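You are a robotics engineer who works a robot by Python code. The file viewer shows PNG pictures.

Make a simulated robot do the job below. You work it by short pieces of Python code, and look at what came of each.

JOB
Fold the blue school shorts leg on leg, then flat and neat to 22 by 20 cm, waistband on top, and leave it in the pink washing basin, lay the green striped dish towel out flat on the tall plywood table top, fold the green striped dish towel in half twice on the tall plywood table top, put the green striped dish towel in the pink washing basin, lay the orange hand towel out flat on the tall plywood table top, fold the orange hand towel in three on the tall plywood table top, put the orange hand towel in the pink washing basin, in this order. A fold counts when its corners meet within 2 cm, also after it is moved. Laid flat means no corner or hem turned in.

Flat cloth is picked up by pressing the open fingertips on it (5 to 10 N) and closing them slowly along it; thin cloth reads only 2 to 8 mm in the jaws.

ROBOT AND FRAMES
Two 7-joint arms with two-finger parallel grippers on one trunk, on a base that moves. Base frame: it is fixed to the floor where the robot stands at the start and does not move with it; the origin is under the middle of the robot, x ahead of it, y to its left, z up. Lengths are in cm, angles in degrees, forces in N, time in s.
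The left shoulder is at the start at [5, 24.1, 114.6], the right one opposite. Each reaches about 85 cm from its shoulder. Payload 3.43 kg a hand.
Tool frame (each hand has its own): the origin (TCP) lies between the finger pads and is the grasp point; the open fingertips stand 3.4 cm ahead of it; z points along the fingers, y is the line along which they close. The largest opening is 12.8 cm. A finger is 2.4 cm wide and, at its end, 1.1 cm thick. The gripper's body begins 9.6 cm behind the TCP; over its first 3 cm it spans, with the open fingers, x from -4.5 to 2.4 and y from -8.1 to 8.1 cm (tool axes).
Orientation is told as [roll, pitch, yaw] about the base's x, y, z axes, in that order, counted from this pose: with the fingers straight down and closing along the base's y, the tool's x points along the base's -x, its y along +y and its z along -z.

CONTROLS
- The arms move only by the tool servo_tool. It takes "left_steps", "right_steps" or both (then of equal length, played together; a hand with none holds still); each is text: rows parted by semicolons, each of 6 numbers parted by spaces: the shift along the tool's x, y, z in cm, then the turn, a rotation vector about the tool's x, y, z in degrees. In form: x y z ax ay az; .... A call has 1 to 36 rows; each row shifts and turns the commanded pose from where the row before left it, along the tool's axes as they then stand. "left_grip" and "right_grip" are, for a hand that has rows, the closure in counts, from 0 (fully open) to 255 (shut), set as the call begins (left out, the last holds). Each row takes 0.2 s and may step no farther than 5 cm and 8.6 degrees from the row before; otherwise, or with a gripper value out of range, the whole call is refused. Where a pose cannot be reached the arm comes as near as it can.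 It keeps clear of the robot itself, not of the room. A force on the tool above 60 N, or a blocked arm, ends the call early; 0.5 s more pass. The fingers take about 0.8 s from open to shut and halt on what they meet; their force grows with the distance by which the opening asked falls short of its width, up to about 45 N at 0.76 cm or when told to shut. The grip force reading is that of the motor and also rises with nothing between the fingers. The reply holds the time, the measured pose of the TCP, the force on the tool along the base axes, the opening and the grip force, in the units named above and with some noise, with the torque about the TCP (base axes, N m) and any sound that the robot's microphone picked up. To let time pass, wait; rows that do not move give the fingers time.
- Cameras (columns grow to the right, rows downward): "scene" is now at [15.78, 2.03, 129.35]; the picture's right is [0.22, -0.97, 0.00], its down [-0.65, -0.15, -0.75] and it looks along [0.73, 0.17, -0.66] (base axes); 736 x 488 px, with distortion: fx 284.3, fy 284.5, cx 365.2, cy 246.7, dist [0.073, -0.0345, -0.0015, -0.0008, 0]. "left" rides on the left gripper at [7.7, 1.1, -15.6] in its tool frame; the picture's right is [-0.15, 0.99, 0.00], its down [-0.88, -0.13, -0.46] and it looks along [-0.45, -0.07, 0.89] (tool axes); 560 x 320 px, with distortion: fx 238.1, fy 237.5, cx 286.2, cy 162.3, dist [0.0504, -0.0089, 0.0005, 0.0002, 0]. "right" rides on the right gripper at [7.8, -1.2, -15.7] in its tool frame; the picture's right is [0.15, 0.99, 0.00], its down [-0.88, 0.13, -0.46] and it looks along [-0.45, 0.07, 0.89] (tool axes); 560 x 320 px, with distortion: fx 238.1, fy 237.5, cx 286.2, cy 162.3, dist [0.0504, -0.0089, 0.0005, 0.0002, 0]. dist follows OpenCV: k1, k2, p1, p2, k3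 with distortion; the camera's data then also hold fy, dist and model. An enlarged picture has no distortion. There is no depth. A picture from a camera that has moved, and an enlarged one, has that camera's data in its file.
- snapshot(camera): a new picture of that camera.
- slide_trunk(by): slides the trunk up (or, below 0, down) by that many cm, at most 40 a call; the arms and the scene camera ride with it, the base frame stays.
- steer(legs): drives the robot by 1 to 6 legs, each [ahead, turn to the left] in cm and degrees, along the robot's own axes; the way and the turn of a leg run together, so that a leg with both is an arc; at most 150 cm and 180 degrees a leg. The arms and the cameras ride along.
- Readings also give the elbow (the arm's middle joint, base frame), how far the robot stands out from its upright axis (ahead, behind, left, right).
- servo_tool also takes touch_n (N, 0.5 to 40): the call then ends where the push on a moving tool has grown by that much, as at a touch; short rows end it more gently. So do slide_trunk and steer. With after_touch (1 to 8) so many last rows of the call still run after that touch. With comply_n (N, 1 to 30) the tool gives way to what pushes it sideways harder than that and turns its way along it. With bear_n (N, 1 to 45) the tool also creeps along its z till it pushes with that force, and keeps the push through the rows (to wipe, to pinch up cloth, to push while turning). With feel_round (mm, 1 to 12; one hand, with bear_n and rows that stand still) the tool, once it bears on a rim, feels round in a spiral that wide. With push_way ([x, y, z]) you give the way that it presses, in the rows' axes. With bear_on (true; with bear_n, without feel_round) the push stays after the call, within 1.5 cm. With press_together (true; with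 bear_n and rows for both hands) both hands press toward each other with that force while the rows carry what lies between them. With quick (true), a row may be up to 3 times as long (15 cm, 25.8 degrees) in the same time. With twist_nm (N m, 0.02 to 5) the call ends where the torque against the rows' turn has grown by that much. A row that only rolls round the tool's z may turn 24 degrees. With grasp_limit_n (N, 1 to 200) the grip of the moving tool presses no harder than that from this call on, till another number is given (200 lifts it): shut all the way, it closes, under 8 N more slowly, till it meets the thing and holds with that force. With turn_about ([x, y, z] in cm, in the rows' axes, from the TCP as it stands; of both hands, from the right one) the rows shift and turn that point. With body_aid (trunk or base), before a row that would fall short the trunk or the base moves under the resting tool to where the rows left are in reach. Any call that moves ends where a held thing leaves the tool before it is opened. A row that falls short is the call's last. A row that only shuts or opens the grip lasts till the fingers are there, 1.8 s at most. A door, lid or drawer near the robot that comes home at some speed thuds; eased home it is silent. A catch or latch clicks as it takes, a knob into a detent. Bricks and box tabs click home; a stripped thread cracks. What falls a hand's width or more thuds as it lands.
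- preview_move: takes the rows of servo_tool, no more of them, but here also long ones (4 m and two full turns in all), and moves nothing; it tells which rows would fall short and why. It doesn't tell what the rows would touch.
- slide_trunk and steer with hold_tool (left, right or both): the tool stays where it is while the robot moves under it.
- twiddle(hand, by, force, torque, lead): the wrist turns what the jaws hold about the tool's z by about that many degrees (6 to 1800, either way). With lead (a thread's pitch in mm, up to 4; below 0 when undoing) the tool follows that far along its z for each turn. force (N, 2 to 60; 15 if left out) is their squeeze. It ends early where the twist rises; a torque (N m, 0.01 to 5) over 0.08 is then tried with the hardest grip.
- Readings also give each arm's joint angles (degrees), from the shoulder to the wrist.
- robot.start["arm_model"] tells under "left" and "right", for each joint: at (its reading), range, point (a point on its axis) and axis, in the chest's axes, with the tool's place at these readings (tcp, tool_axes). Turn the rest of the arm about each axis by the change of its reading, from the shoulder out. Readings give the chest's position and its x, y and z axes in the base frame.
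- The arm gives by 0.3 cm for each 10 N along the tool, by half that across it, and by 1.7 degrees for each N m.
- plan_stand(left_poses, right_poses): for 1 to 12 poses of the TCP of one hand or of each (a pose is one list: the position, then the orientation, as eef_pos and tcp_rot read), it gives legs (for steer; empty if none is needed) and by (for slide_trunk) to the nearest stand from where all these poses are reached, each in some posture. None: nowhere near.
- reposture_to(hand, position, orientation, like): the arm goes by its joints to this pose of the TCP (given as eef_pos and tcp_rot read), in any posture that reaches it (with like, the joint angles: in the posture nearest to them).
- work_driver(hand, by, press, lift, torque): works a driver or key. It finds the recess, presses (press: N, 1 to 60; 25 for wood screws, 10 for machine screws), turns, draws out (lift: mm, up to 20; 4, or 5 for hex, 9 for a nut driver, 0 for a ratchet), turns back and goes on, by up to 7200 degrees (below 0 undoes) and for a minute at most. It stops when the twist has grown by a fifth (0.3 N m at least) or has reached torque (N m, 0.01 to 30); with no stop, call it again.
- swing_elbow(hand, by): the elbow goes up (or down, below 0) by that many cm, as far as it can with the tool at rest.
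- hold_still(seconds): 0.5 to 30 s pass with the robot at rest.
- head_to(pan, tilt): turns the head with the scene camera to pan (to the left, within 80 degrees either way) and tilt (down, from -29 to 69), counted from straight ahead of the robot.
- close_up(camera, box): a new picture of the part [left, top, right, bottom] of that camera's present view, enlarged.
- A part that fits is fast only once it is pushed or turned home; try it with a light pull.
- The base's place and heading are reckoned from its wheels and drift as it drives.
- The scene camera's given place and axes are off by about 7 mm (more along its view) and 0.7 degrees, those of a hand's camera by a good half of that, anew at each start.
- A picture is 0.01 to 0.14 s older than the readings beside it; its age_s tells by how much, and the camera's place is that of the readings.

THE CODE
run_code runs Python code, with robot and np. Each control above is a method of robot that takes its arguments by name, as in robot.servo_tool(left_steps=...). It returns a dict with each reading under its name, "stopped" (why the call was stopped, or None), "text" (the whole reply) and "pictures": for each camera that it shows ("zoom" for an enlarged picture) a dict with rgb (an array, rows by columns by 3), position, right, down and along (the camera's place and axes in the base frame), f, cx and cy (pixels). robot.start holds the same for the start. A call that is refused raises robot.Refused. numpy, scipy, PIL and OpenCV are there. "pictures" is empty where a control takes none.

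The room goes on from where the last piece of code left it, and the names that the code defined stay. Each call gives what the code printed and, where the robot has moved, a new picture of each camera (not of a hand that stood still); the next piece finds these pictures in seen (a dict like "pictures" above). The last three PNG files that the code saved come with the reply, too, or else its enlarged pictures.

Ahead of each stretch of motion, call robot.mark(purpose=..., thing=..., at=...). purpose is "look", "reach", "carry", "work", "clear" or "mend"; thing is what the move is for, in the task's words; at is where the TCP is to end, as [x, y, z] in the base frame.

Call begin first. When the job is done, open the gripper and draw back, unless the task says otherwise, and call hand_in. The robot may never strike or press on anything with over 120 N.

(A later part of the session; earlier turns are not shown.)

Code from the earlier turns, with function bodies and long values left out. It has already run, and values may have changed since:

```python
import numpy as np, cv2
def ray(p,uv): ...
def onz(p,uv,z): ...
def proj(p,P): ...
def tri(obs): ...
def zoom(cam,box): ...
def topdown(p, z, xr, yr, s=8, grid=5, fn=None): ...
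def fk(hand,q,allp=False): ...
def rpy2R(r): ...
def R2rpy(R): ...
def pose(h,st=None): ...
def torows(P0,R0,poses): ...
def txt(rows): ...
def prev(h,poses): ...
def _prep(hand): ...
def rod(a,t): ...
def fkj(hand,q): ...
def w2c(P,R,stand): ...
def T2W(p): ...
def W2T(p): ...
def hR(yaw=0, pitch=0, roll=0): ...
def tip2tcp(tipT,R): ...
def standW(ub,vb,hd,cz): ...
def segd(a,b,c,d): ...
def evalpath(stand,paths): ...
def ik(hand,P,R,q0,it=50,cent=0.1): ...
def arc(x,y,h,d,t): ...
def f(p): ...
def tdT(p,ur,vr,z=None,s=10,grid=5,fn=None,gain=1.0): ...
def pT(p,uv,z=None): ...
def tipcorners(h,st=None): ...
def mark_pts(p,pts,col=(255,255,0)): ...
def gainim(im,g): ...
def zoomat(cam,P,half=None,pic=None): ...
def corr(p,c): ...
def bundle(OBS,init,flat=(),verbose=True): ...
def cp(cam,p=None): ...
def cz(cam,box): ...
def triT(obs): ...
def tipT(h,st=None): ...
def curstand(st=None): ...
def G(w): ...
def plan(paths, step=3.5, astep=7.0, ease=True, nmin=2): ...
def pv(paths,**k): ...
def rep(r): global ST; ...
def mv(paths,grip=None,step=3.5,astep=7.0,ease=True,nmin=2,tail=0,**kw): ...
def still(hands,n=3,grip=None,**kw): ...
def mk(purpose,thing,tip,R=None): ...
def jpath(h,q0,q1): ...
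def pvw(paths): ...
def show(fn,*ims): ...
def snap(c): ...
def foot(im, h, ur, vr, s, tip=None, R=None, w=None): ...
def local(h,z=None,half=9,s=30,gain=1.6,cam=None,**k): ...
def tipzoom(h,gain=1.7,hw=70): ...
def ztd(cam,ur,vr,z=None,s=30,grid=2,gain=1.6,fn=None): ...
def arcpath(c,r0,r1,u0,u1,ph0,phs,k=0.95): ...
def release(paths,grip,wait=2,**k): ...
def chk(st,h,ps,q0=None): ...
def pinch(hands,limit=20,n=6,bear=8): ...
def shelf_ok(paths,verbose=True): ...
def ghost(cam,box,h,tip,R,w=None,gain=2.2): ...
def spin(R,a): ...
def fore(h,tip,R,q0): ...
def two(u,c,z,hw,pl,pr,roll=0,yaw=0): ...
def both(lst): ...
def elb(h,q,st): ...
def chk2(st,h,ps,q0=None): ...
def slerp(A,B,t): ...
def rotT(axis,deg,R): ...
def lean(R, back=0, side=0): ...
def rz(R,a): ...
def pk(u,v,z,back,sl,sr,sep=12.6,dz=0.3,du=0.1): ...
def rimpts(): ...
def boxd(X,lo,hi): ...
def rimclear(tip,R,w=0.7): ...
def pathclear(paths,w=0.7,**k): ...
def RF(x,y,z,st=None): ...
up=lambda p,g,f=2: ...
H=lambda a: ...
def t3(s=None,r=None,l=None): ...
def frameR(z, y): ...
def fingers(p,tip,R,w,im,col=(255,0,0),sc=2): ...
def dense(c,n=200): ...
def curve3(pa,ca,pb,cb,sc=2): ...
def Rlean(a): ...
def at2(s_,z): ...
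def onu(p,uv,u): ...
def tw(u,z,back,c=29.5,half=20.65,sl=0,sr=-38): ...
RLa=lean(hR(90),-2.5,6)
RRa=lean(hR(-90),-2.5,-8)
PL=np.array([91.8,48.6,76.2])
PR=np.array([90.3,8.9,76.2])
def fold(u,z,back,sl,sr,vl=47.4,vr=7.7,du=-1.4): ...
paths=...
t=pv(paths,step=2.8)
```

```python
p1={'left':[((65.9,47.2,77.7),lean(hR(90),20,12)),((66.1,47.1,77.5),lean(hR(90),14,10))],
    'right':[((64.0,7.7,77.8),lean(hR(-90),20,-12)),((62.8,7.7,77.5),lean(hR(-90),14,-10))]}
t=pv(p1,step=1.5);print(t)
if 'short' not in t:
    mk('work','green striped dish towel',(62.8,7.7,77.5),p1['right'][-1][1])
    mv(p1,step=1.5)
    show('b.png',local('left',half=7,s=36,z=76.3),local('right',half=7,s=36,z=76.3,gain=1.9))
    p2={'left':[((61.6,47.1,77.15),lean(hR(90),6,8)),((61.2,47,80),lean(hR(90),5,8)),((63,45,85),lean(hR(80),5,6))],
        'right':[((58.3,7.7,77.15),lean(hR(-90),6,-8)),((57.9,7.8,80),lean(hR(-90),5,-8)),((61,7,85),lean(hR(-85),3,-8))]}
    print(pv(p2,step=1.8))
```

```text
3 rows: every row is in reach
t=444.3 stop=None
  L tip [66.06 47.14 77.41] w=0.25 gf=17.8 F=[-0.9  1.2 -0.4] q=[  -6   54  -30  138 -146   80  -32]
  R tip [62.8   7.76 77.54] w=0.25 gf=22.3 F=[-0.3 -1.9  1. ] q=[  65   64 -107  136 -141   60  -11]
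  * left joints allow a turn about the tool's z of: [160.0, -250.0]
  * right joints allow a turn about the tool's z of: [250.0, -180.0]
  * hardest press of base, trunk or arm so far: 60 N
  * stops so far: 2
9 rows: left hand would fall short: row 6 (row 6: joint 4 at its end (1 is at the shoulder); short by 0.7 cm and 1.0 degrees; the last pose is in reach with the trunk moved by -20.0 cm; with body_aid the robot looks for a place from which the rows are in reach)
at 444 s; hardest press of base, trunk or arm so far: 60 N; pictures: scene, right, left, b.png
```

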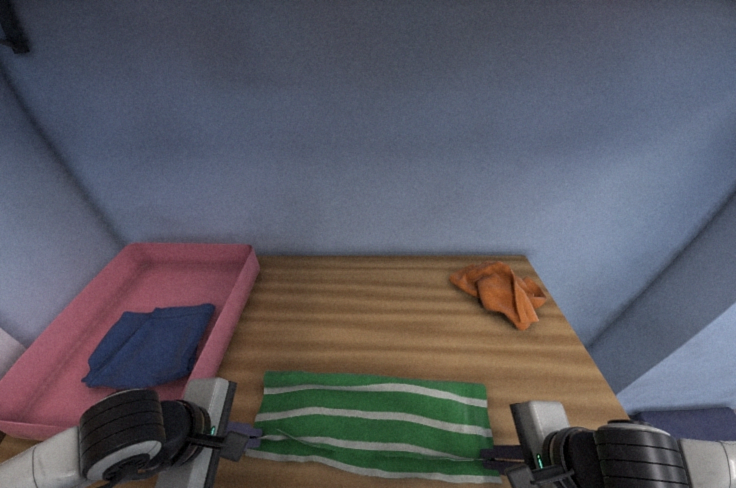

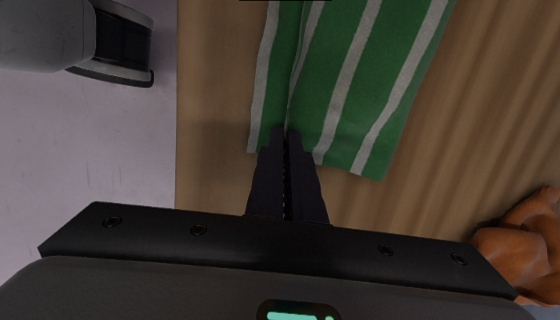

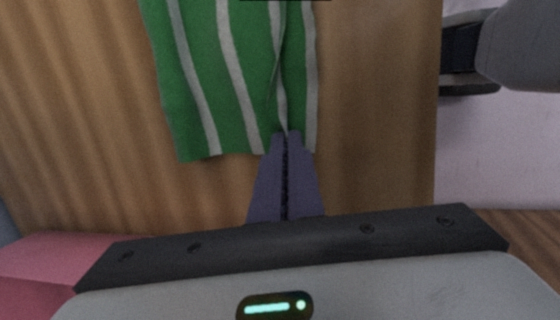

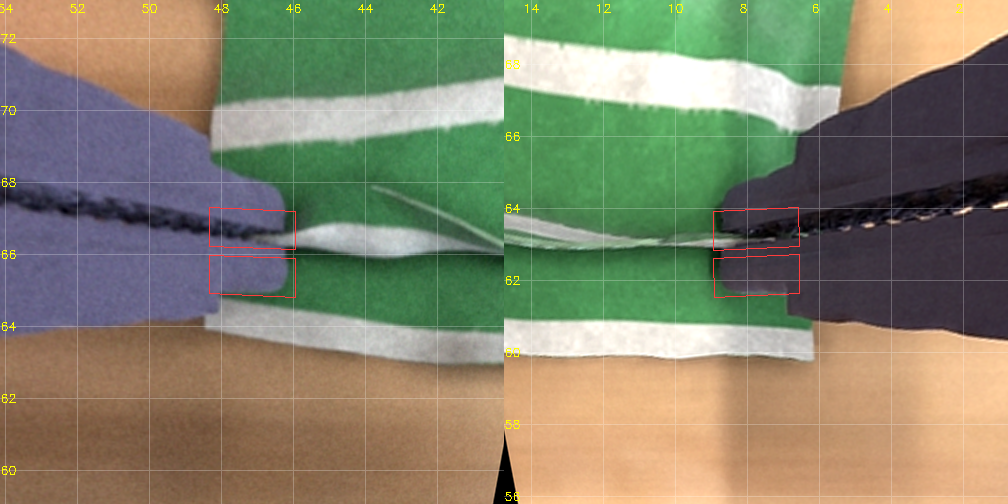

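```python
p2={'left':[((61.9,47.1,77.15),lean(hR(90),4,7)),((61.9,47,79.6),lean(hR(90),0,6)),((67,46,85),lean(hR(85),0,6))],
    'right':[((58.2,7.7,77.15),lean(hR(-90),5,-7)),((58.1,7.8,79.6),lean(hR(-90),2,-7)),((64,7,85),lean(hR(-88),0,-7))]}
t=pv(p2,step=1.8);print(t)
if 'short' not in t:
    mk('clear','green striped dish towel',(67,46,85),p2['left'][-1][1])
    release(p2,{'left':2.6,'right':2.6},wait=4,step=1.8)
    show('a.png',ztd('scene',(55,84),(0,56),s=22,grid=2,gain=1.6,z=76.3))
    show('b.png',ztd('left',(56,80),(34,54),s=28,grid=2,gain=1.7,z=76.3),ztd('right',(56,80),(0,20),s=28,grid=2,gain=1.9,z=76.3))
```

```text
10 rows: every row is in reach
t=448.0 stop=None
  L tip [67.08 45.99 85.06] w=2.65 gf=0.1 F=[ 0.3  1.  -0.6] q=[  30   52  -43  133 -115  102  -28]
  R tip [64.03  6.98 84.97] w=2.65 gf=0.0 F=[-1.  -1.9  0.7] q=[  78   59  -97  131 -103   75  -25]
  * left joints allow a turn about the tool's z of: [150.0, -200.0]
  * right joints allow a turn about the tool's z of: [200.0, -150.0]
  * hardest press of base, trunk or arm so far: 60 N
  * stops so far: 2
at 448 s; hardest press of base, trunk or arm so far: 60 N; pictures: scene, right, left, a.png, b.png
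```

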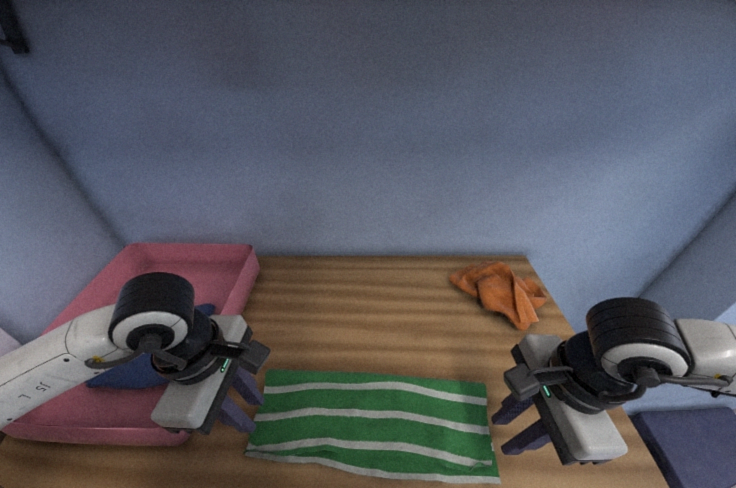

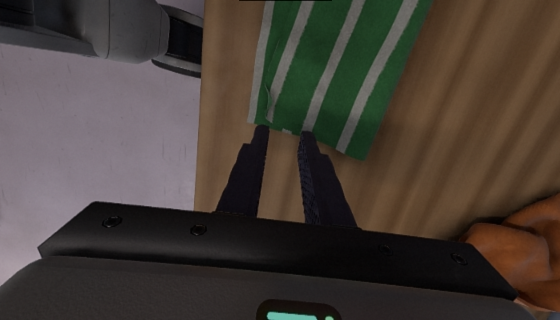

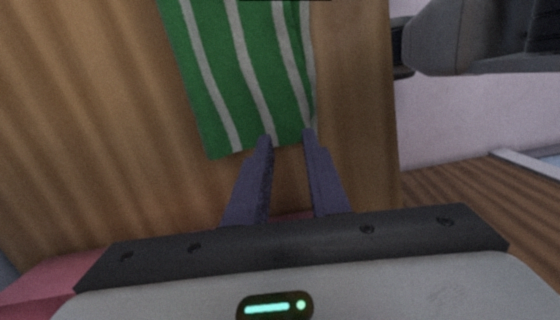

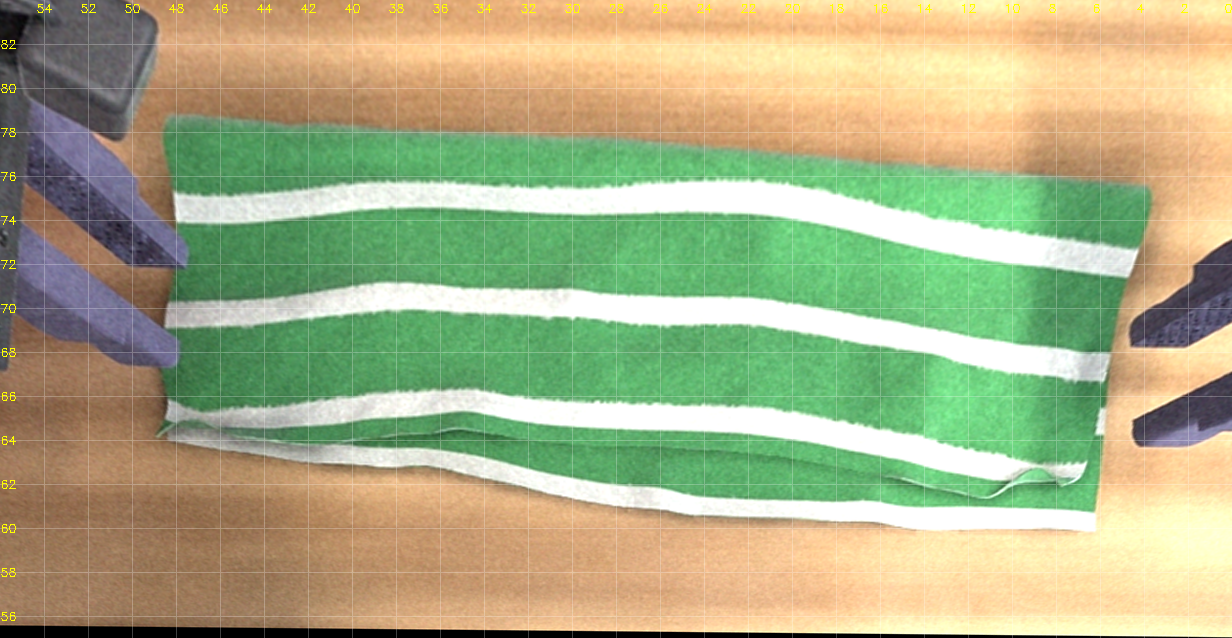

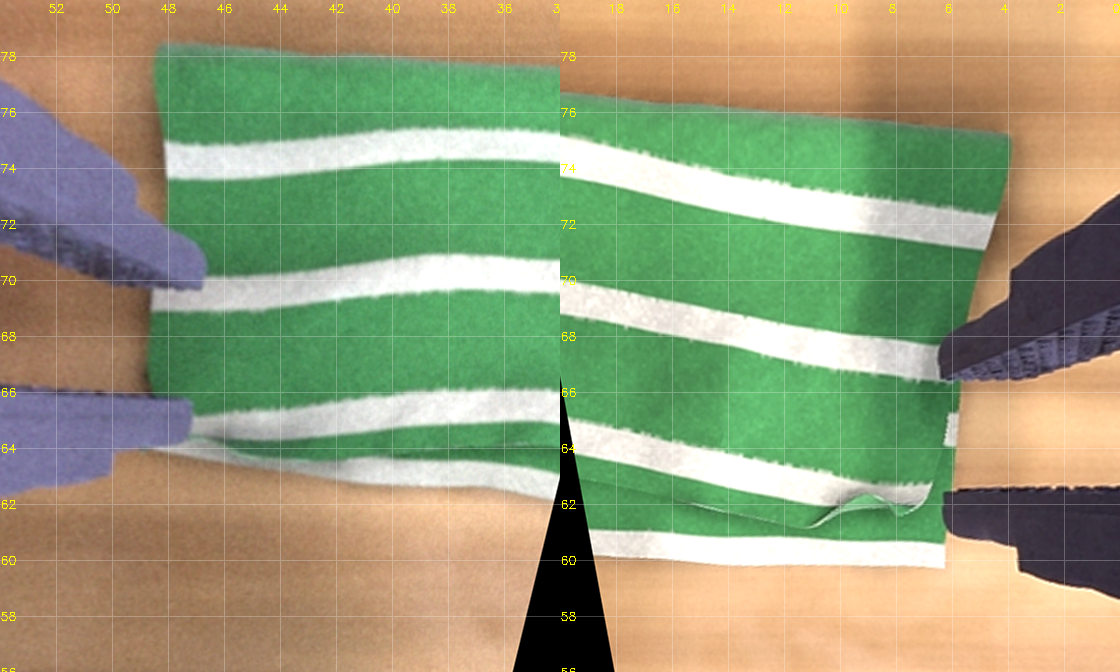

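```python
gr=cz('right',[240,75,305,135]);gs=cz('scene',[455,448,510,487])
show('a.png',gainim(gr['rgb'],2.0),gainim(gs['rgb'],1.8))
show('b.png',gainim(zoom('scene',[238,432,293,470])['rgb'],2.0))
```

```text
at 448 s; hardest press of base, trunk or arm so far: 60 N; pictures: a.png, b.png
```

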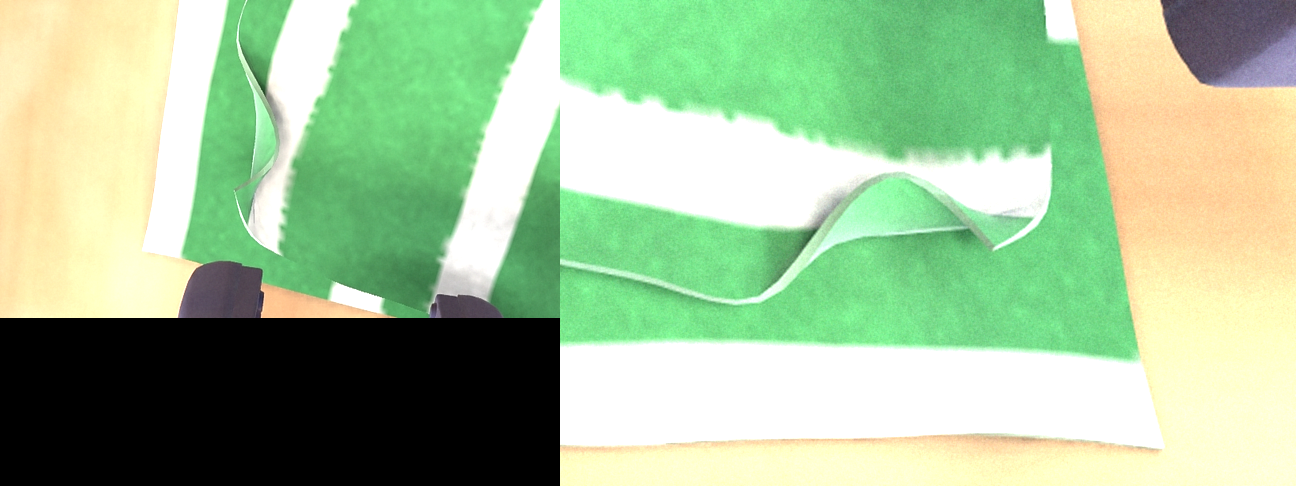

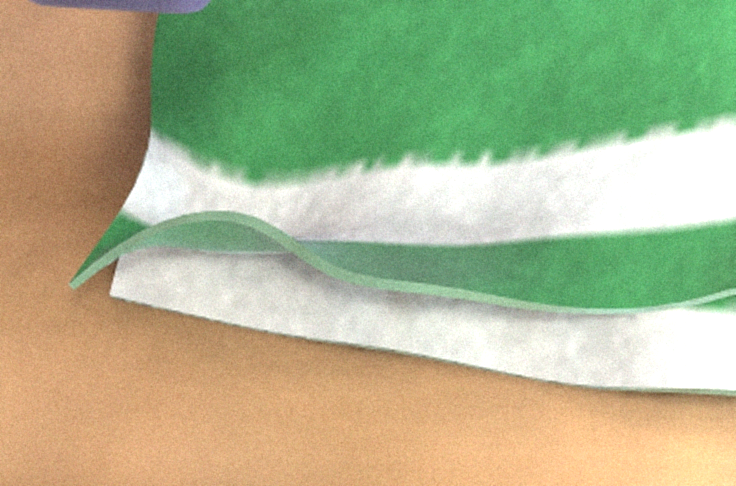

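```python
for n,a,b in (('tip',(234,190),(433,249)),('apex',(280,140),(337,173)),('low',(142,250),(603,449)),('base',(282,256),(491,148)),('in',(238,35),(190,302))): print(n,*triT([(gr,a),(gs,b)]))
```

```text
tip [61.63  8.1  77.38] [0.02 0.02]
apex [62.39  9.3  77.84] [0.05 0.05]
low [59.74  6.27 76.42] [0.01 0.01]
base [62.86  6.73 76.71] [0.01 0.01]
in [61.23 11.21 76.7 ] [0.03 0.03]
at 448 s; hardest press of base, trunk or arm so far: 60 N; pictures: none, as the robot has not moved
```

```python
Rc=lean(hR(-90),0,-5)
paths={'right':[((62.5,8.3,81),Rc),((62.1,8.6,78.6),Rc),((62.1,8.6,76.85),Rc)],
       'left':[((67,42,86),hR(60,3,3)),((66.5,40,86.5),hR(50,4,2)),((66,38,87),hR(40,6,2))]}
t=pv(paths,step=2.0);print(t)
if 'short' not in t:
    mk('mend','green striped dish towel',(62.1,8.6,76.85),Rc)
    mv(paths,step=2.0)
    still(['right'],n=3,grip={'right':0},grasp_limit_n=15)
    show('a.png',tipzoom('right',1.9,45))
    mv({'right':[((61.3,8.2,77.05),lean(hR(-90),6,-6)),((59.8,7.6,77.15),lean(hR(-90),15,-8))]},step=1.0,astep=4)
    show('b.png',ztd('scene',(55,84),(0,56),s=22,grid=2,gain=1.6,z=76.3));show('c.png',local('right',half=7,s=36,z=76.3,gain=1.9))
```

```text
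8 rows: every row is in reach
t=450.1 stop=None
  L tip [65.97 37.98 86.96] w=2.65 gf=0.1 F=[1.1 1.  0.2] q=[  68   33  -83  129 -111  103  -41]
  R tip [62.08  8.62 76.81] w=2.65 gf=0.0 F=[-2.3 -0.1 -0.7] q=[  70   53 -105  127 -118   68  -16]
  * left joints allow a turn about the tool's z of: [130.0, -220.0]
  * right joints allow a turn about the tool's z of: [200.0, -170.0]
  * hardest press of base, trunk or arm so far: 60 N
  * stops so far: 2
t=452.4 stop=None
  L tip [65.99 37.99 86.95] w=2.65 gf=0.0 F=[1.2 0.9 0.4] q=[  68   33  -83  129 -111  103  -41]
  R tip [62.07  8.62 76.79] w=0.20 gf=15.4 F=[-2.3 -0.1 -0.8] q=[  70   53 -105  127 -118   68  -16]
  * right joints allow a turn about the tool's z of: [200.0, -170.0]
  * hardest press of base, trunk or arm so far: 60 N
  * stops so far: 2
t=453.7 stop=None
  L tip [65.99 37.99 86.96] w=2.65 gf=0.1 F=[1.1 1.  0.4] q=[  68   33  -83  129 -111  103  -41]
  R tip [59.87  7.53 77.24] w=0.20 gf=15.5 F=[-1.5 -1.4  0.3] q=[  62   64 -110  141 -149   64   -5]
  * right joints allow a turn about the tool's z of: [190.0, -190.0]
  * hardest press of base, trunk or arm so far: 60 N
  * stops so far: 2
at 454 s; hardest press of base, trunk or arm so far: 60 N; pictures: scene, right, left, a.png, b.png, c.png
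```

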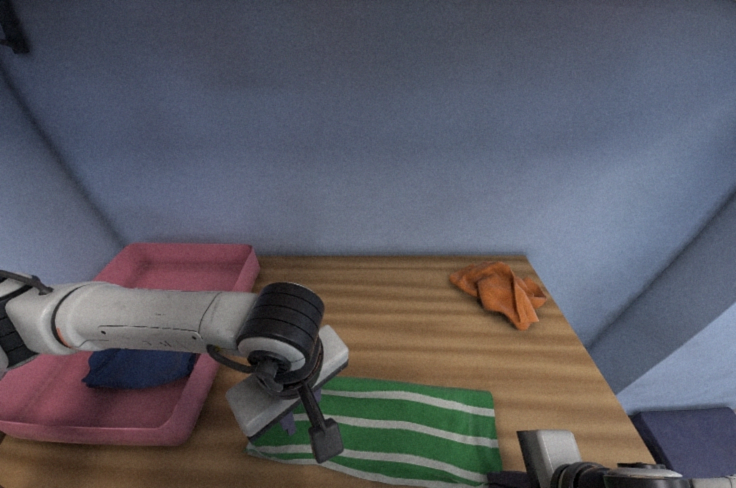

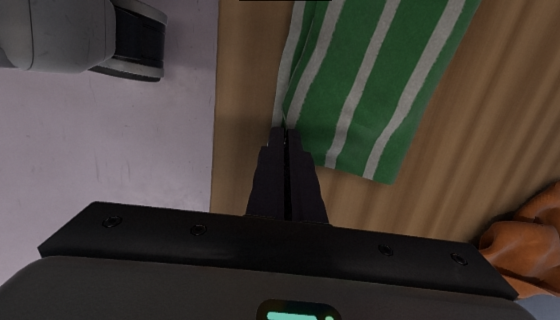

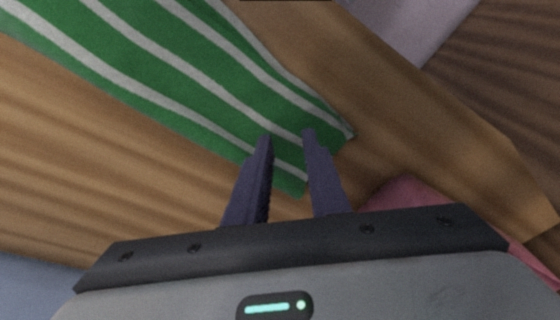

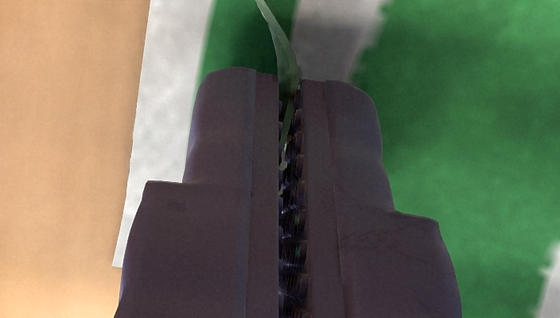

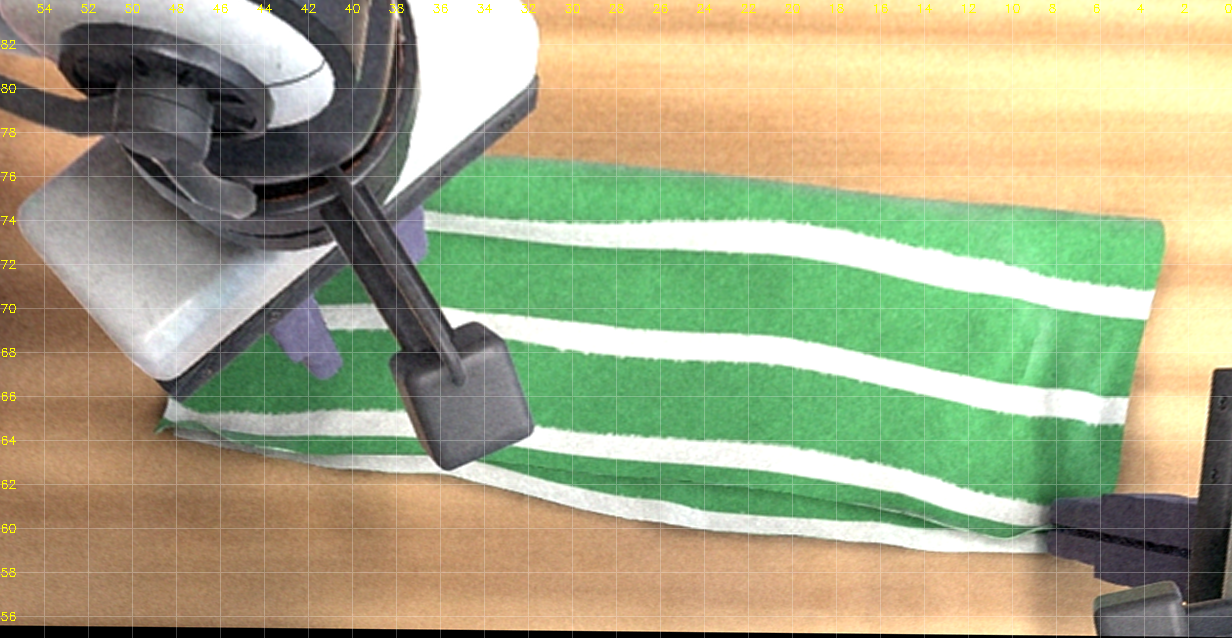

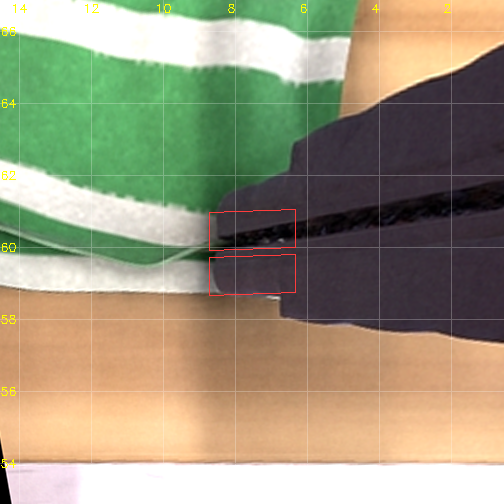

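```python
mv({'right':[((59.0,7.0,77.1),lean(hR(-90),10,-10))]},step=0.8,astep=3,ease=False)
p2={'right':[((56.4,6.6,76.95),lean(hR(-90),2,-8)),((56.4,6.8,79.3),lean(hR(-90),-2,-8)),((64,10,86),lean(hR(-70),-2,-6))]}
t=pv(p2,step=1.8);print(t)
if 'short' not in t:
    mk('clear','green striped dish towel',(64,10,86),p2['right'][-1][1])
    release(p2,{'right':1.6},wait=3,step=1.8)
    gr=cz('right',[205,70,305,150]);gs=cz('scene',[455,448,520,488])
    show('a.png',gainim(gr['rgb'],2.0),gainim(gs['rgb'],1.8))
    show('b.png',ztd('right',(54,80),(-2,26),s=28,grid=2,gain=1.9,z=76.3))
```

```text
t=454.6 stop=None
  L tip [65.98 37.98 86.95] w=2.65 gf=0.2 F=[1.2 0.8 0.4] q=[  68   33  -83  129 -111  103  -41]
  R tip [58.99  7.   77.1 ] w=0.20 gf=15.9 F=[-0.3 -2.6  0.3] q=[  64   67 -109  139 -139   60  -11]
  * right joints allow a turn about the tool's z of: [200.0, -180.0]
  * hardest press of base, trunk or arm so far: 60 N
  * stops so far: 2
10 rows: every row is in reach
t=458.1 stop=None
  L tip [65.98 38.   86.94] w=2.65 gf=0.0 F=[ 1.   0.3 -0.3] q=[  68   33  -83  129 -111  103  -41]
  R tip [63.95 10.12 86.04] w=1.60 gf=0.0 F=[-2.2 -2.6 -1.5] q=[  84   51 -100  129  -99   76  -37]
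  * right joints allow a turn about the tool's z of: [210.0, -130.0]
  * hardest press of base, trunk or arm so far: 60 N
  * stops so far: 2
at 458 s; hardest press of base, trunk or arm so far: 60 N; pictures: scene, right, a.png, b.png
```

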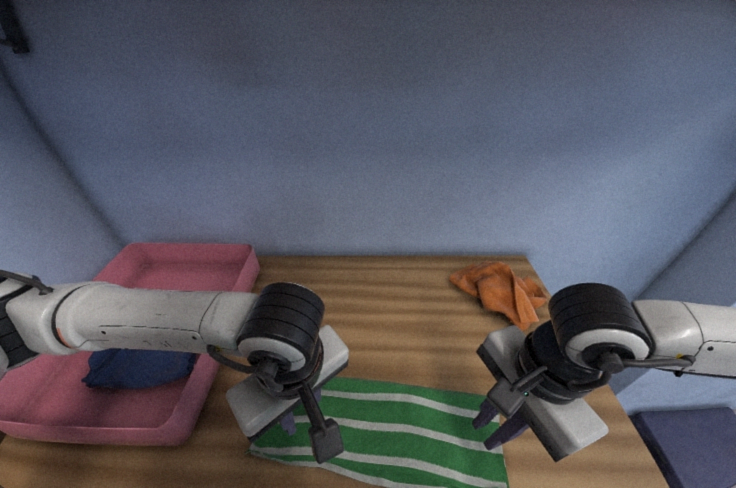

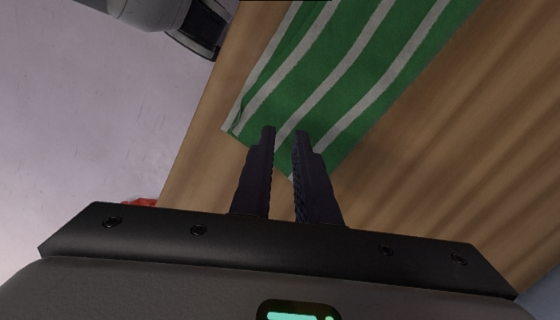

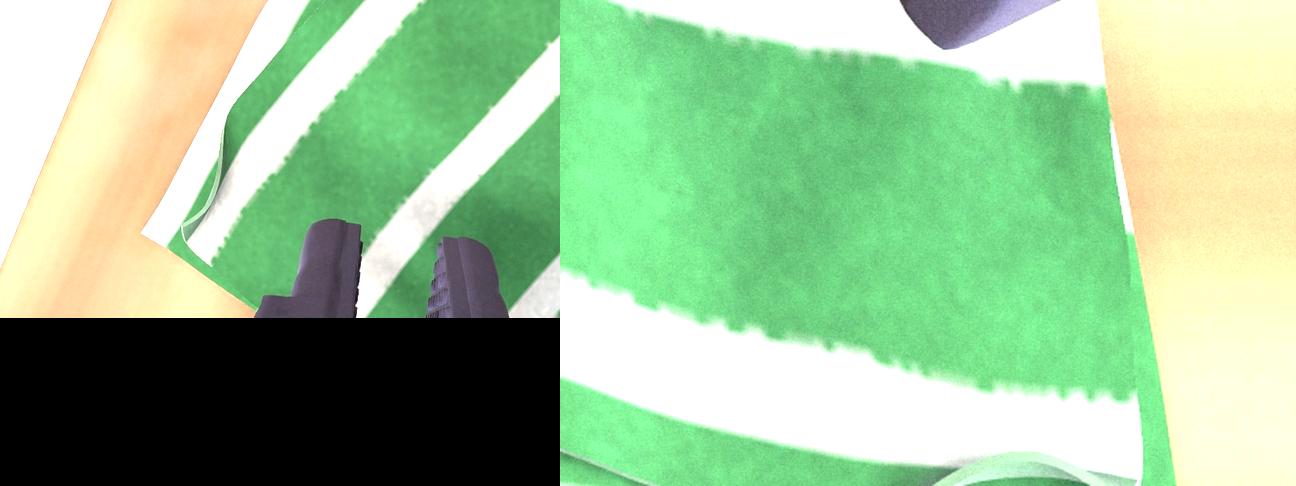

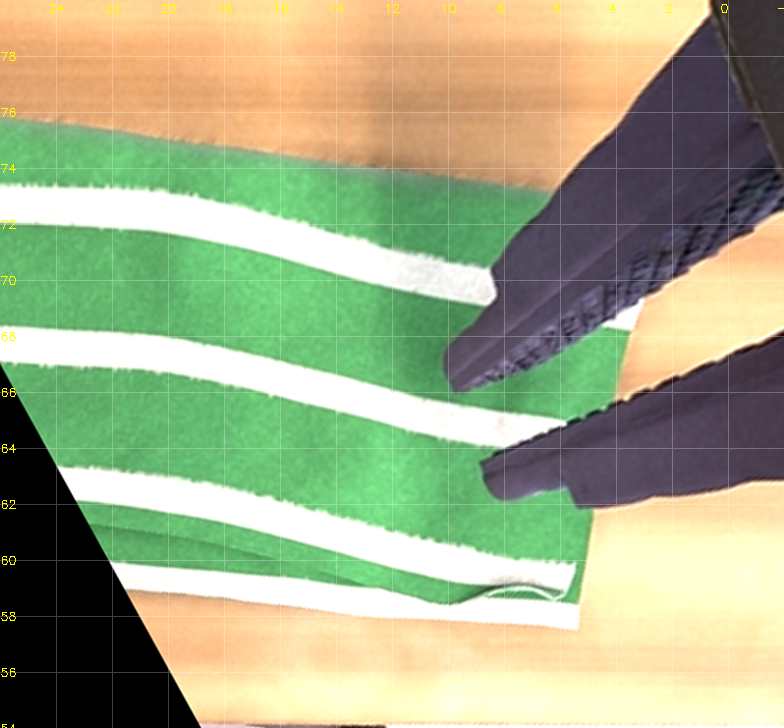

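```python
def score(st,h,tip,R):
    q,e_,a,el=ik(h,*w2c(tip2tcp(tip,R),R,st),np.array([80,20,-95,90,-95,80,-70.]),it=100);return q,e_,a
def armgeo(h,q,st):
    p_,_,_,pt=fkj(h,q);return [pt[1],pt[3],pt[5],p_]
for hd in (-5,-12,-18,-24):
    st=standW(33.54,28.7,hd,120.4);s_=''
    for pn in (5,15,25):
        q,e_,a=score(st,'left',(59.8,6.5,76.3),hR(-9,pn));s_+=' | p%d j2=%d j4=%d e=%.1f'%(pn,q[1],q[3],e_)
    q,e_,a=score(st,'right',(71.3,4.5,76.3),hR(-9,-8));print('start',hd,s_,' R',q.round())
for hd in (12,18,23,28):
    st=standW(33.54,28.7,hd,120.4);s_=''
    for rl in (0,-10,-20):
        q,e_,a=score(st,'right',(76.8,45.8,77.5),hR(0,0,rl));s_+=' | r%d j2=%d j4=%d e=%.1f'%(rl,q[1],q[3],e_)
    q,e_,a=score(st,'left',(65.8,45.8,77.5),hR(0,22,-20));print('end',hd,s_,' L',q.round(),round(e_,1))
```

```text
start -5  | p5 j2=-23 j4=73 e=0.0 | p15 j2=-22 j4=78 e=0.0 | p25 j2=-22 j4=81 e=0.0  R [  72.   44.  -98.  100. -100.   76. -119.]
start -12  | p5 j2=-17 j4=79 e=0.0 | p15 j2=-19 j4=83 e=0.0 | p25 j2=-22 j4=85 e=0.0  R [  74.   34.  -99.   93.  -98.   77. -123.]
start -18  | p5 j2=-11 j4=84 e=0.0 | p15 j2=-15 j4=87 e=0.0 | p25 j2=-19 j4=89 e=0.0  R [  75.   25. -100.   86.  -97.   77. -127.]
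start -24  | p5 j2=-6 j4=89 e=0.0 | p15 j2=-10 j4=92 e=0.0 | p25 j2=-15 j4=92 e=0.0  R [  75.   16. -101.   78.  -95.   78. -131.]
end 12  | r0 j2=-5 j4=62 e=0.0 | r-10 j2=-17 j4=45 e=0.0 | r-20 j2=-23 j4=36 e=1.1  L [  51.   57.  -91.  129. -142.   51. -114.] 0.0
end 18  | r0 j2=3 j4=71 e=0.0 | r-10 j2=-7 j4=56 e=0.0 | r-20 j2=-20 j4=33 e=0.0  L [  57.   49.  -96.  124. -137.   50. -117.] 0.0
end 23  | r0 j2=10 j4=77 e=0.0 | r-10 j2=0 j4=64 e=0.0 | r-20 j2=-11 j4=45 e=0.0  L [  61.   43.  -99.  120. -133.   49. -120.] 0.0
end 28  | r0 j2=17 j4=83 e=0.0 | r-10 j2=7 j4=71 e=0.0 | r-20 j2=-2 j4=55 e=0.0  L [  65.   37. -102.  116. -129.   48. -122.] 0.0
at 458 s; hardest press of base, trunk or arm so far: 60 N; pictures: none, as the robot has not moved
```

```python
Rq=hR(10,3,0)
paths={'left':[((67.2,45.5,81),hR(18,4,0)),((67.0,47.3,77.3),Rq),((65.6,47.4,76.95),Rq),((64.0,47.4,76.85),Rq)]}
t=pv(paths,step=2.0);print(t,min(pathclear(paths,w=0.6)['left']))
if 'short' not in t:
    mk('work','green striped dish towel',(64,47.4,76.4),Rq)
    mv(paths,grip={'left':0},step=2.0)
    mv({'left':[((63.9,47.4,76.1),Rq)]},step=0.6,ease=False,touch_n=5)
    mv({'left':[((63.9,47.3,79),Rq),((64,42,85),hR(5,8,0))]},step=2.5)
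    show('a.png',ztd('left',(58,80),(34,54),s=30,grid=2,gain=1.7,z=76.3),gainim(zoom('scene',[238,432,293,470])['rgb'],2.0))
```

```text
10 rows: every row is in reach 7.1
t=460.5 stop=None
  L tip [64.05 47.39 76.88] w=0.00 gf=31.7 F=[ 0.5  1.7 -0.4] q=[  57   58  -94  133 -128   79  -86]
  R tip [63.94 10.1  86.02] w=1.60 gf=0.0 F=[-1.1 -2.9 -0.7] q=[  84   51 -100  129  -99   76  -37]
  * left joints allow a turn about the tool's z of: [90.0, -300.0]
  * hardest press of base, trunk or arm so far: 60 N
  * stops so far: 2
t=461.7 stop=stopped in row 2 (left hand): the force on the tool changed by as much as was asked; the commanded pose now lies on the row's line, as far along as the tool got
  L tip [63.99 47.41 76.3 ] w=0.00 gf=31.3 F=[0.7 0.7 1.1] q=[  56   58  -94  132 -129   79  -86]
  R tip [63.92 10.1  86.02] w=1.60 gf=0.1 F=[-0.9 -3.2 -0.7] q=[  84   51 -100  129  -99   76  -37]
  * left joints allow a turn about the tool's z of: [90.0, -310.0]
  * hardest press of base, trunk or arm so far: 60 N
  * stops so far: 2
  * stopped in row 2 (left hand): the force on the tool changed by as much as was asked; the commanded pose now lies on the row's line, as far along as the tool got
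t=463.3 stop=None
  L tip [63.97 42.02 84.98] w=0.00 gf=31.9 F=[ 0.3  3.1 -0.5] q=[  65   47  -88  142 -122   95  -77]
  R tip [63.93 10.12 86.03] w=1.60 gf=0.0 F=[-0.9 -3.2 -0.7] q=[  84   51 -100  129  -99   76  -37]
  * left joints allow a turn about the tool's z of: [100.0, -260.0]
  * hardest press of base, trunk or arm so far: 60 N
  * stops so far: 2
at 463 s; hardest press of base, trunk or arm so far: 60 N; pictures: scene, left, a.png
```

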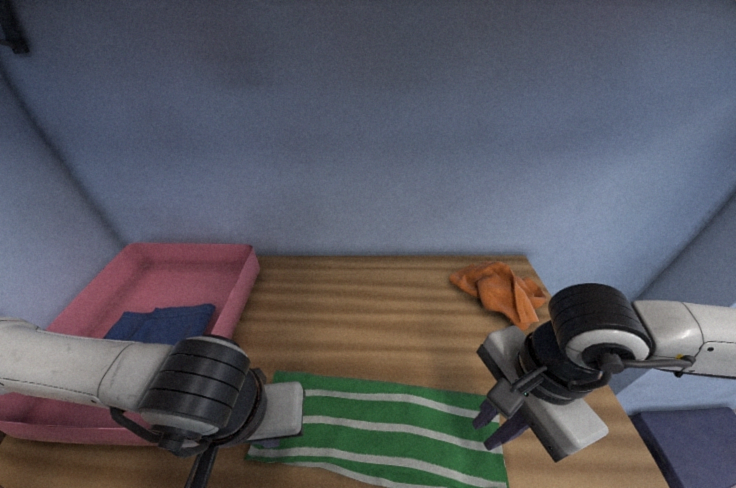

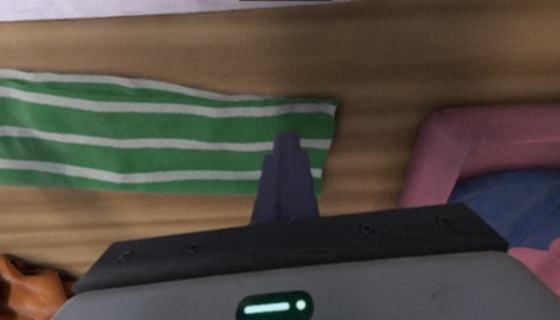

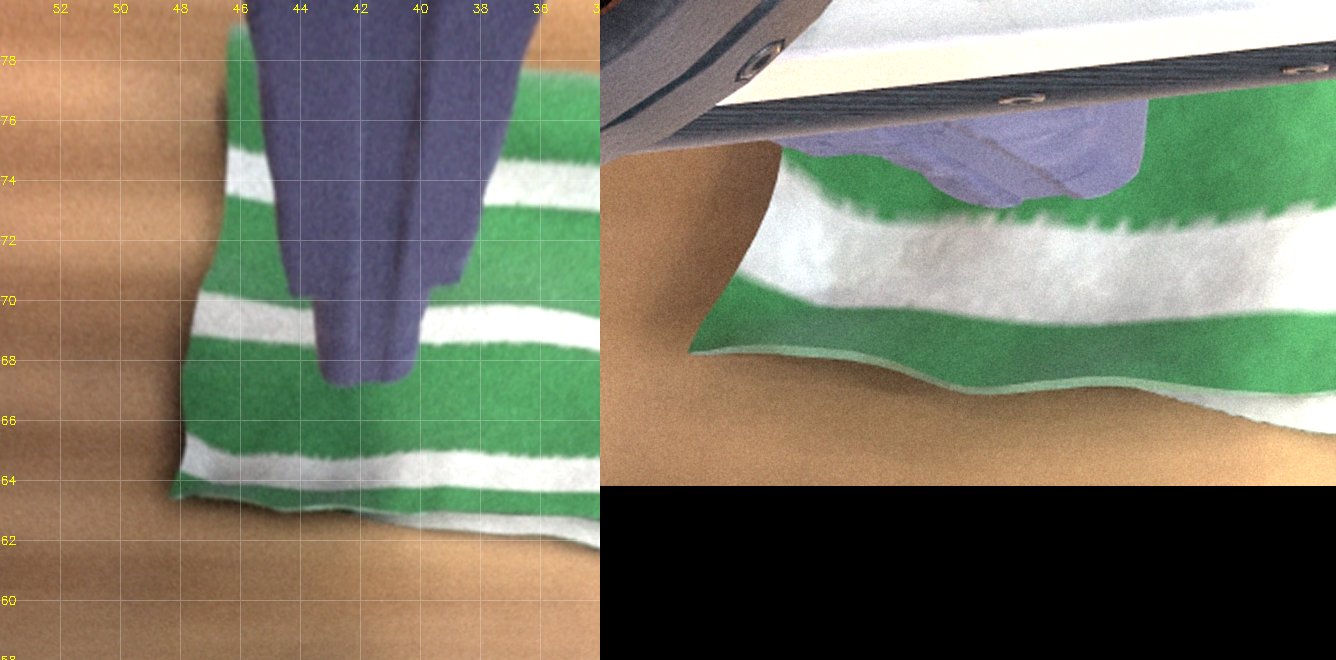

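```python
RN=hR(-9,10,1.5);RF_=hR(-9,-10,1.5)
print('outer finger lower?',W2T(RN[:,1]))
RN=hR(-9,10,-2);RF_=hR(-9,-10,-2);print(W2T(RN[:,1]))
mk('reach','green striped dish towel',(61.5,7,80),RN)
rep(robot.steer(legs=[[0,-8]],hold_tool='right'))
paths={'left':[((63.5,24,85),hR(-2,10,-2)),((62,10,82.5),RN),((61.6,6.8,80),RN)],
       'right':[((70.5,6.5,85),hR(-35,-10,0)),((71.2,4.8,82.5),RF_),((71.2,4.4,80),RF_)]}
t=pv(paths);print(t)
if 'short' not in t:
    mv(paths,grip={'left':3.6,'right':3.6},step=3.2)
    show('a.png',local('left',half=7,s=38,z=76.3),local('right',half=7,s=38,z=76.4,gain=1.9))
```

```text
outer finger lower? [0.15189124 0.98806097 0.02577926]
[ 0.16232479  0.98613864 -0.03436929]
t=465.2 stop=None
  L tip [65.52 37.57 84.99] w=0.00 gf=31.3 F=[-0.2  1.4 -0.5] q=[  65   47  -88  141 -122   95  -77]
  R tip [63.89 10.09 86.02] w=1.60 gf=0.1 F=[-1.3 -1.9  2.3] q=[ 83  40 -98 122 -97  77 -41]
  * hardest press of base, trunk or arm so far: 60 N
  * stops so far: 2
12 rows: every row is in reach
t=468.0 stop=None
  L tip [61.57  6.77 80.02] w=3.60 gf=0.0 F=[ 0.2  1.9 -0.3] q=[  65  -13  -96   88 -125   90  -74]
  R tip [71.14  4.36 79.97] w=3.60 gf=0.0 F=[-1.3 -0.6  0. ] q=[  79   31 -101   92  -92   81 -123]
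  * left joints allow a turn about the tool's z of: [100.0, -170.0]
  * right joints allow a turn about the tool's z of: [290.0, -40.0]
  * hardest press of base, trunk or arm so far: 60 N
  * stops so far: 2
at 468 s; hardest press of base, trunk or arm so far: 60 N; pictures: scene, right, left, a.png
```

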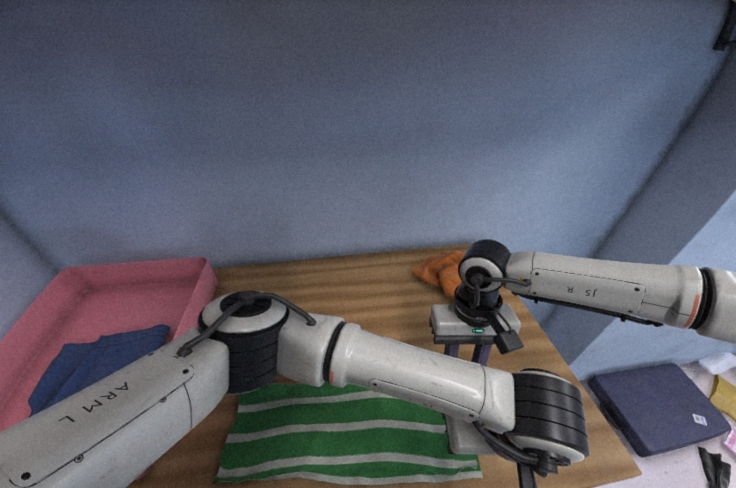

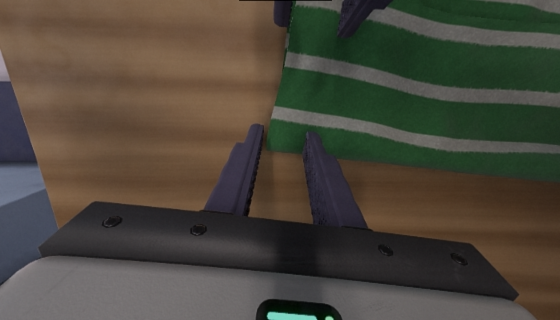

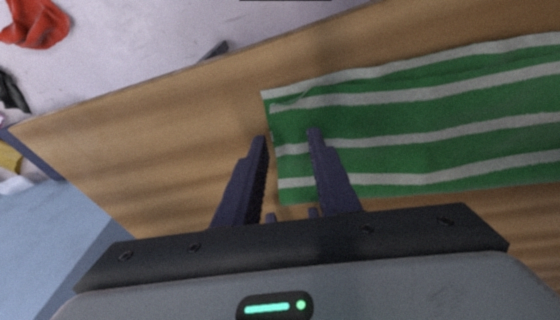

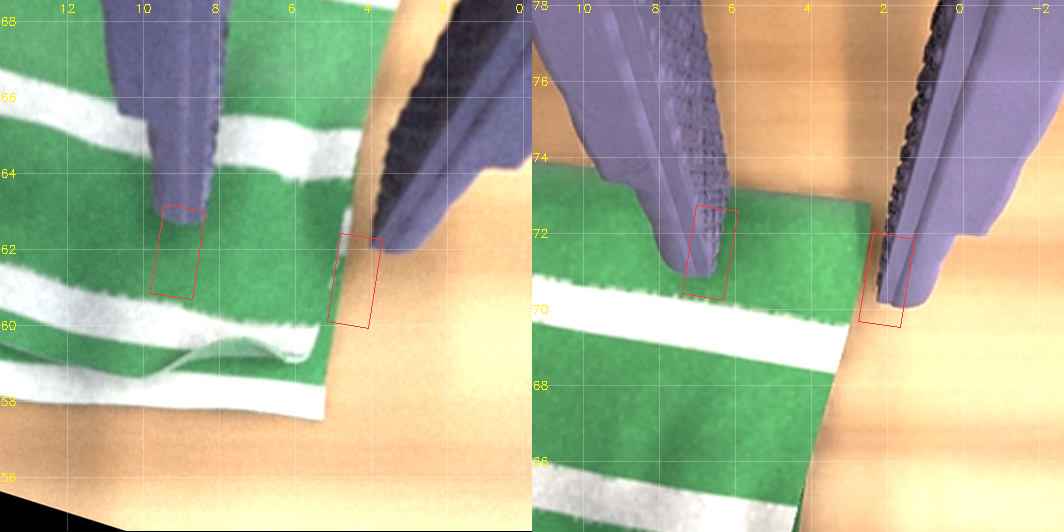

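```python
RN=hR(-9,7,3);RF_=hR(-10,-11,3)
paths={'left':[((61.5,5.8,78),RN),((61.2,5.8,77.0),RN),((59.2,6.05,76.85),RN)],
       'right':[((71.0,4.1,78.8),RF_),((70.9,4.0,78.2),RF_),((70.9,4.0,77.4),RF_)]}
t=pv(paths,step=1.3);print(t)
if 'short' not in t:
    mk('reach','green striped dish towel',(59.2,6.05,76.3),RN)
    mv(paths,grip={'left':3.2,'right':3.6},step=1.3)
    mv({'left':[((59.2,6.05,76.1),RN)],'right':[((70.9,4.0,76.2),RF_)]},step=0.6,ease=False,touch_n=6)
    show('a.png',tipzoom('left',1.8,50),tipzoom('right',1.9,50))
```

```text
6 rows: left hand would fall short: row 2, 3, 4, 5, 6 (row 2: the arm would meet the robot's body; short by 0.5 cm and 1.0 degrees; no clear posture reaches the last pose from here; it does with the tool turned by [-15.0, 0.0, -2.0] degrees about the base axes; with body_aid the robot looks for a place from which the rows are in reach)
at 468 s; hardest press of base, trunk or arm so far: 60 N; pictures: scene
```

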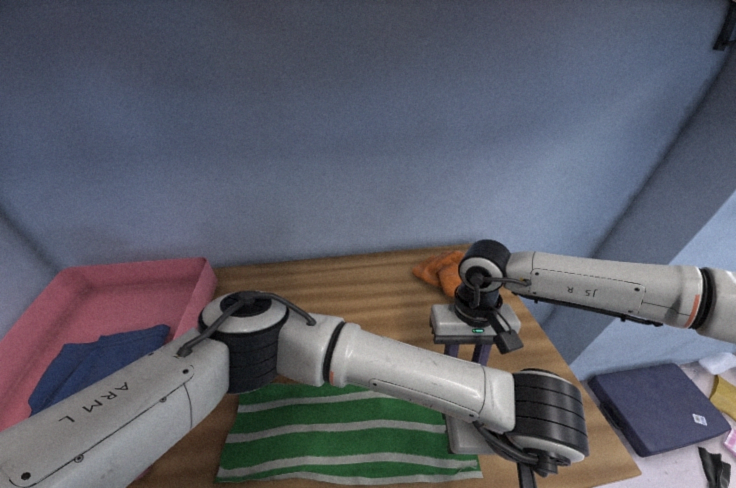

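```python
rep(robot.steer(legs=[[0,-8]],hold_tool='both'))
t=pv({h:paths[h]+[(np.array(paths[h][-1][0])-[0,0,0.8],paths[h][-1][1])] for h in paths},step=1.3);print(t)
show('a.png',local('left',half=7,s=38,z=76.3,tip=np.array([59.2,6.05,76.3]),R=RN,w=3.2),local('right',half=7,s=38,z=76.4,gain=1.9,tip=np.array([70.9,4.0,76.3]),R=RF_,w=3.6))
```

```text
t=469.9 stop=None
  L tip [61.59  6.76 80.02] w=3.60 gf=0.2 F=[-2.   0.6  1.1] q=[  65   -5  -95   95 -125   91  -68]
  R tip [71.07  4.31 79.99] w=3.60 gf=0.0 F=[-2.3 -2.   0.3] q=[  79   20 -100   82  -92   83 -129]
  * hardest press of base, trunk or arm so far: 60 N
  * stops so far: 2
6 rows: every row is in reach
at 470 s; hardest press of base, trunk or arm so far: 60 N; pictures: scene, a.png
```

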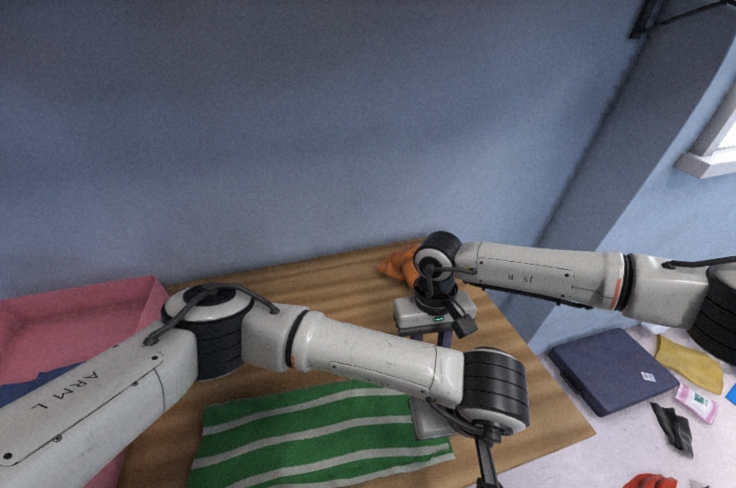

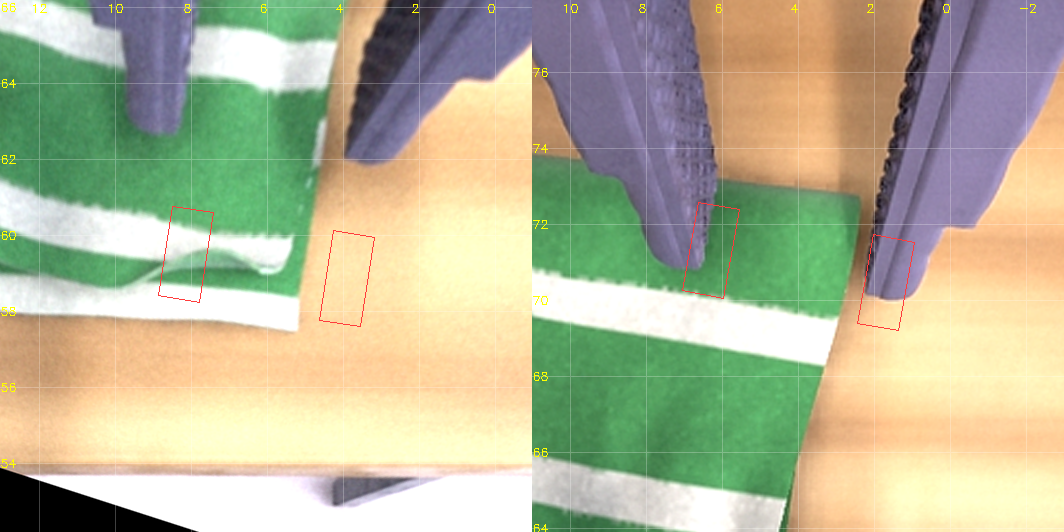

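```python
paths['left'][-1]=((58.9,6.05,76.85),RN)
mk('reach','green striped dish towel',(58.9,6.05,76.3),RN)
mv(paths,grip={'left':3.2,'right':3.6},step=1.3)
mv({'left':[((58.9,6.05,76.1),RN)],'right':[((70.9,4.0,76.2),RF_)]},step=0.6,ease=False,touch_n=6)
show('a.png',tipzoom('left',1.8,50),tipzoom('right',1.9,50))
```

```text
t=471.6 stop=None
  L tip [58.89  6.06 76.88] w=3.20 gf=0.1 F=[-0.2  0.8  1. ] q=[  62  -12  -97   84 -122   91  -69]
  R tip [70.9   4.   77.38] w=3.60 gf=0.1 F=[-1.7 -2.9 -0.4] q=[  75   22  -99   80  -91   78 -132]
  * left joints allow a turn about the tool's z of: [110.0, -260.0]
  * right joints allow a turn about the tool's z of: [300.0, -40.0]
  * hardest press of base, trunk or arm so far: 60 N
  * stops so far: 2
t=472.9 stop=stopped in row 2 (right hand): the force on the tool changed by as much as was asked; the commanded pose now lies on the row's line, as far along as the tool got
  L tip [58.88  6.05 76.33] w=3.20 gf=0.1 F=[-1.2  1.3  2.4] q=[  62  -12  -98   83 -122   91  -69]
  R tip [70.9   3.99 76.4 ] w=3.60 gf=0.0 F=[-0.6  0.2  1.1] q=[  74   22  -99   79  -91   78 -134]
  * left joints allow a turn about the tool's z of: [110.0, -190.0]
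  * right joints allow a turn about the tool's z of: [300.0, -30.0]
  * hardest press of base, trunk or arm so far: 60 N
  * stops so far: 2
  * stopped in row 2 (right hand): the force on the tool changed by as much as was asked; the commanded pose now lies on the row's line, as far along as the tool got
at 473 s; hardest press of base, trunk or arm so far: 60 N; pictures: scene, right, left, a.png
```

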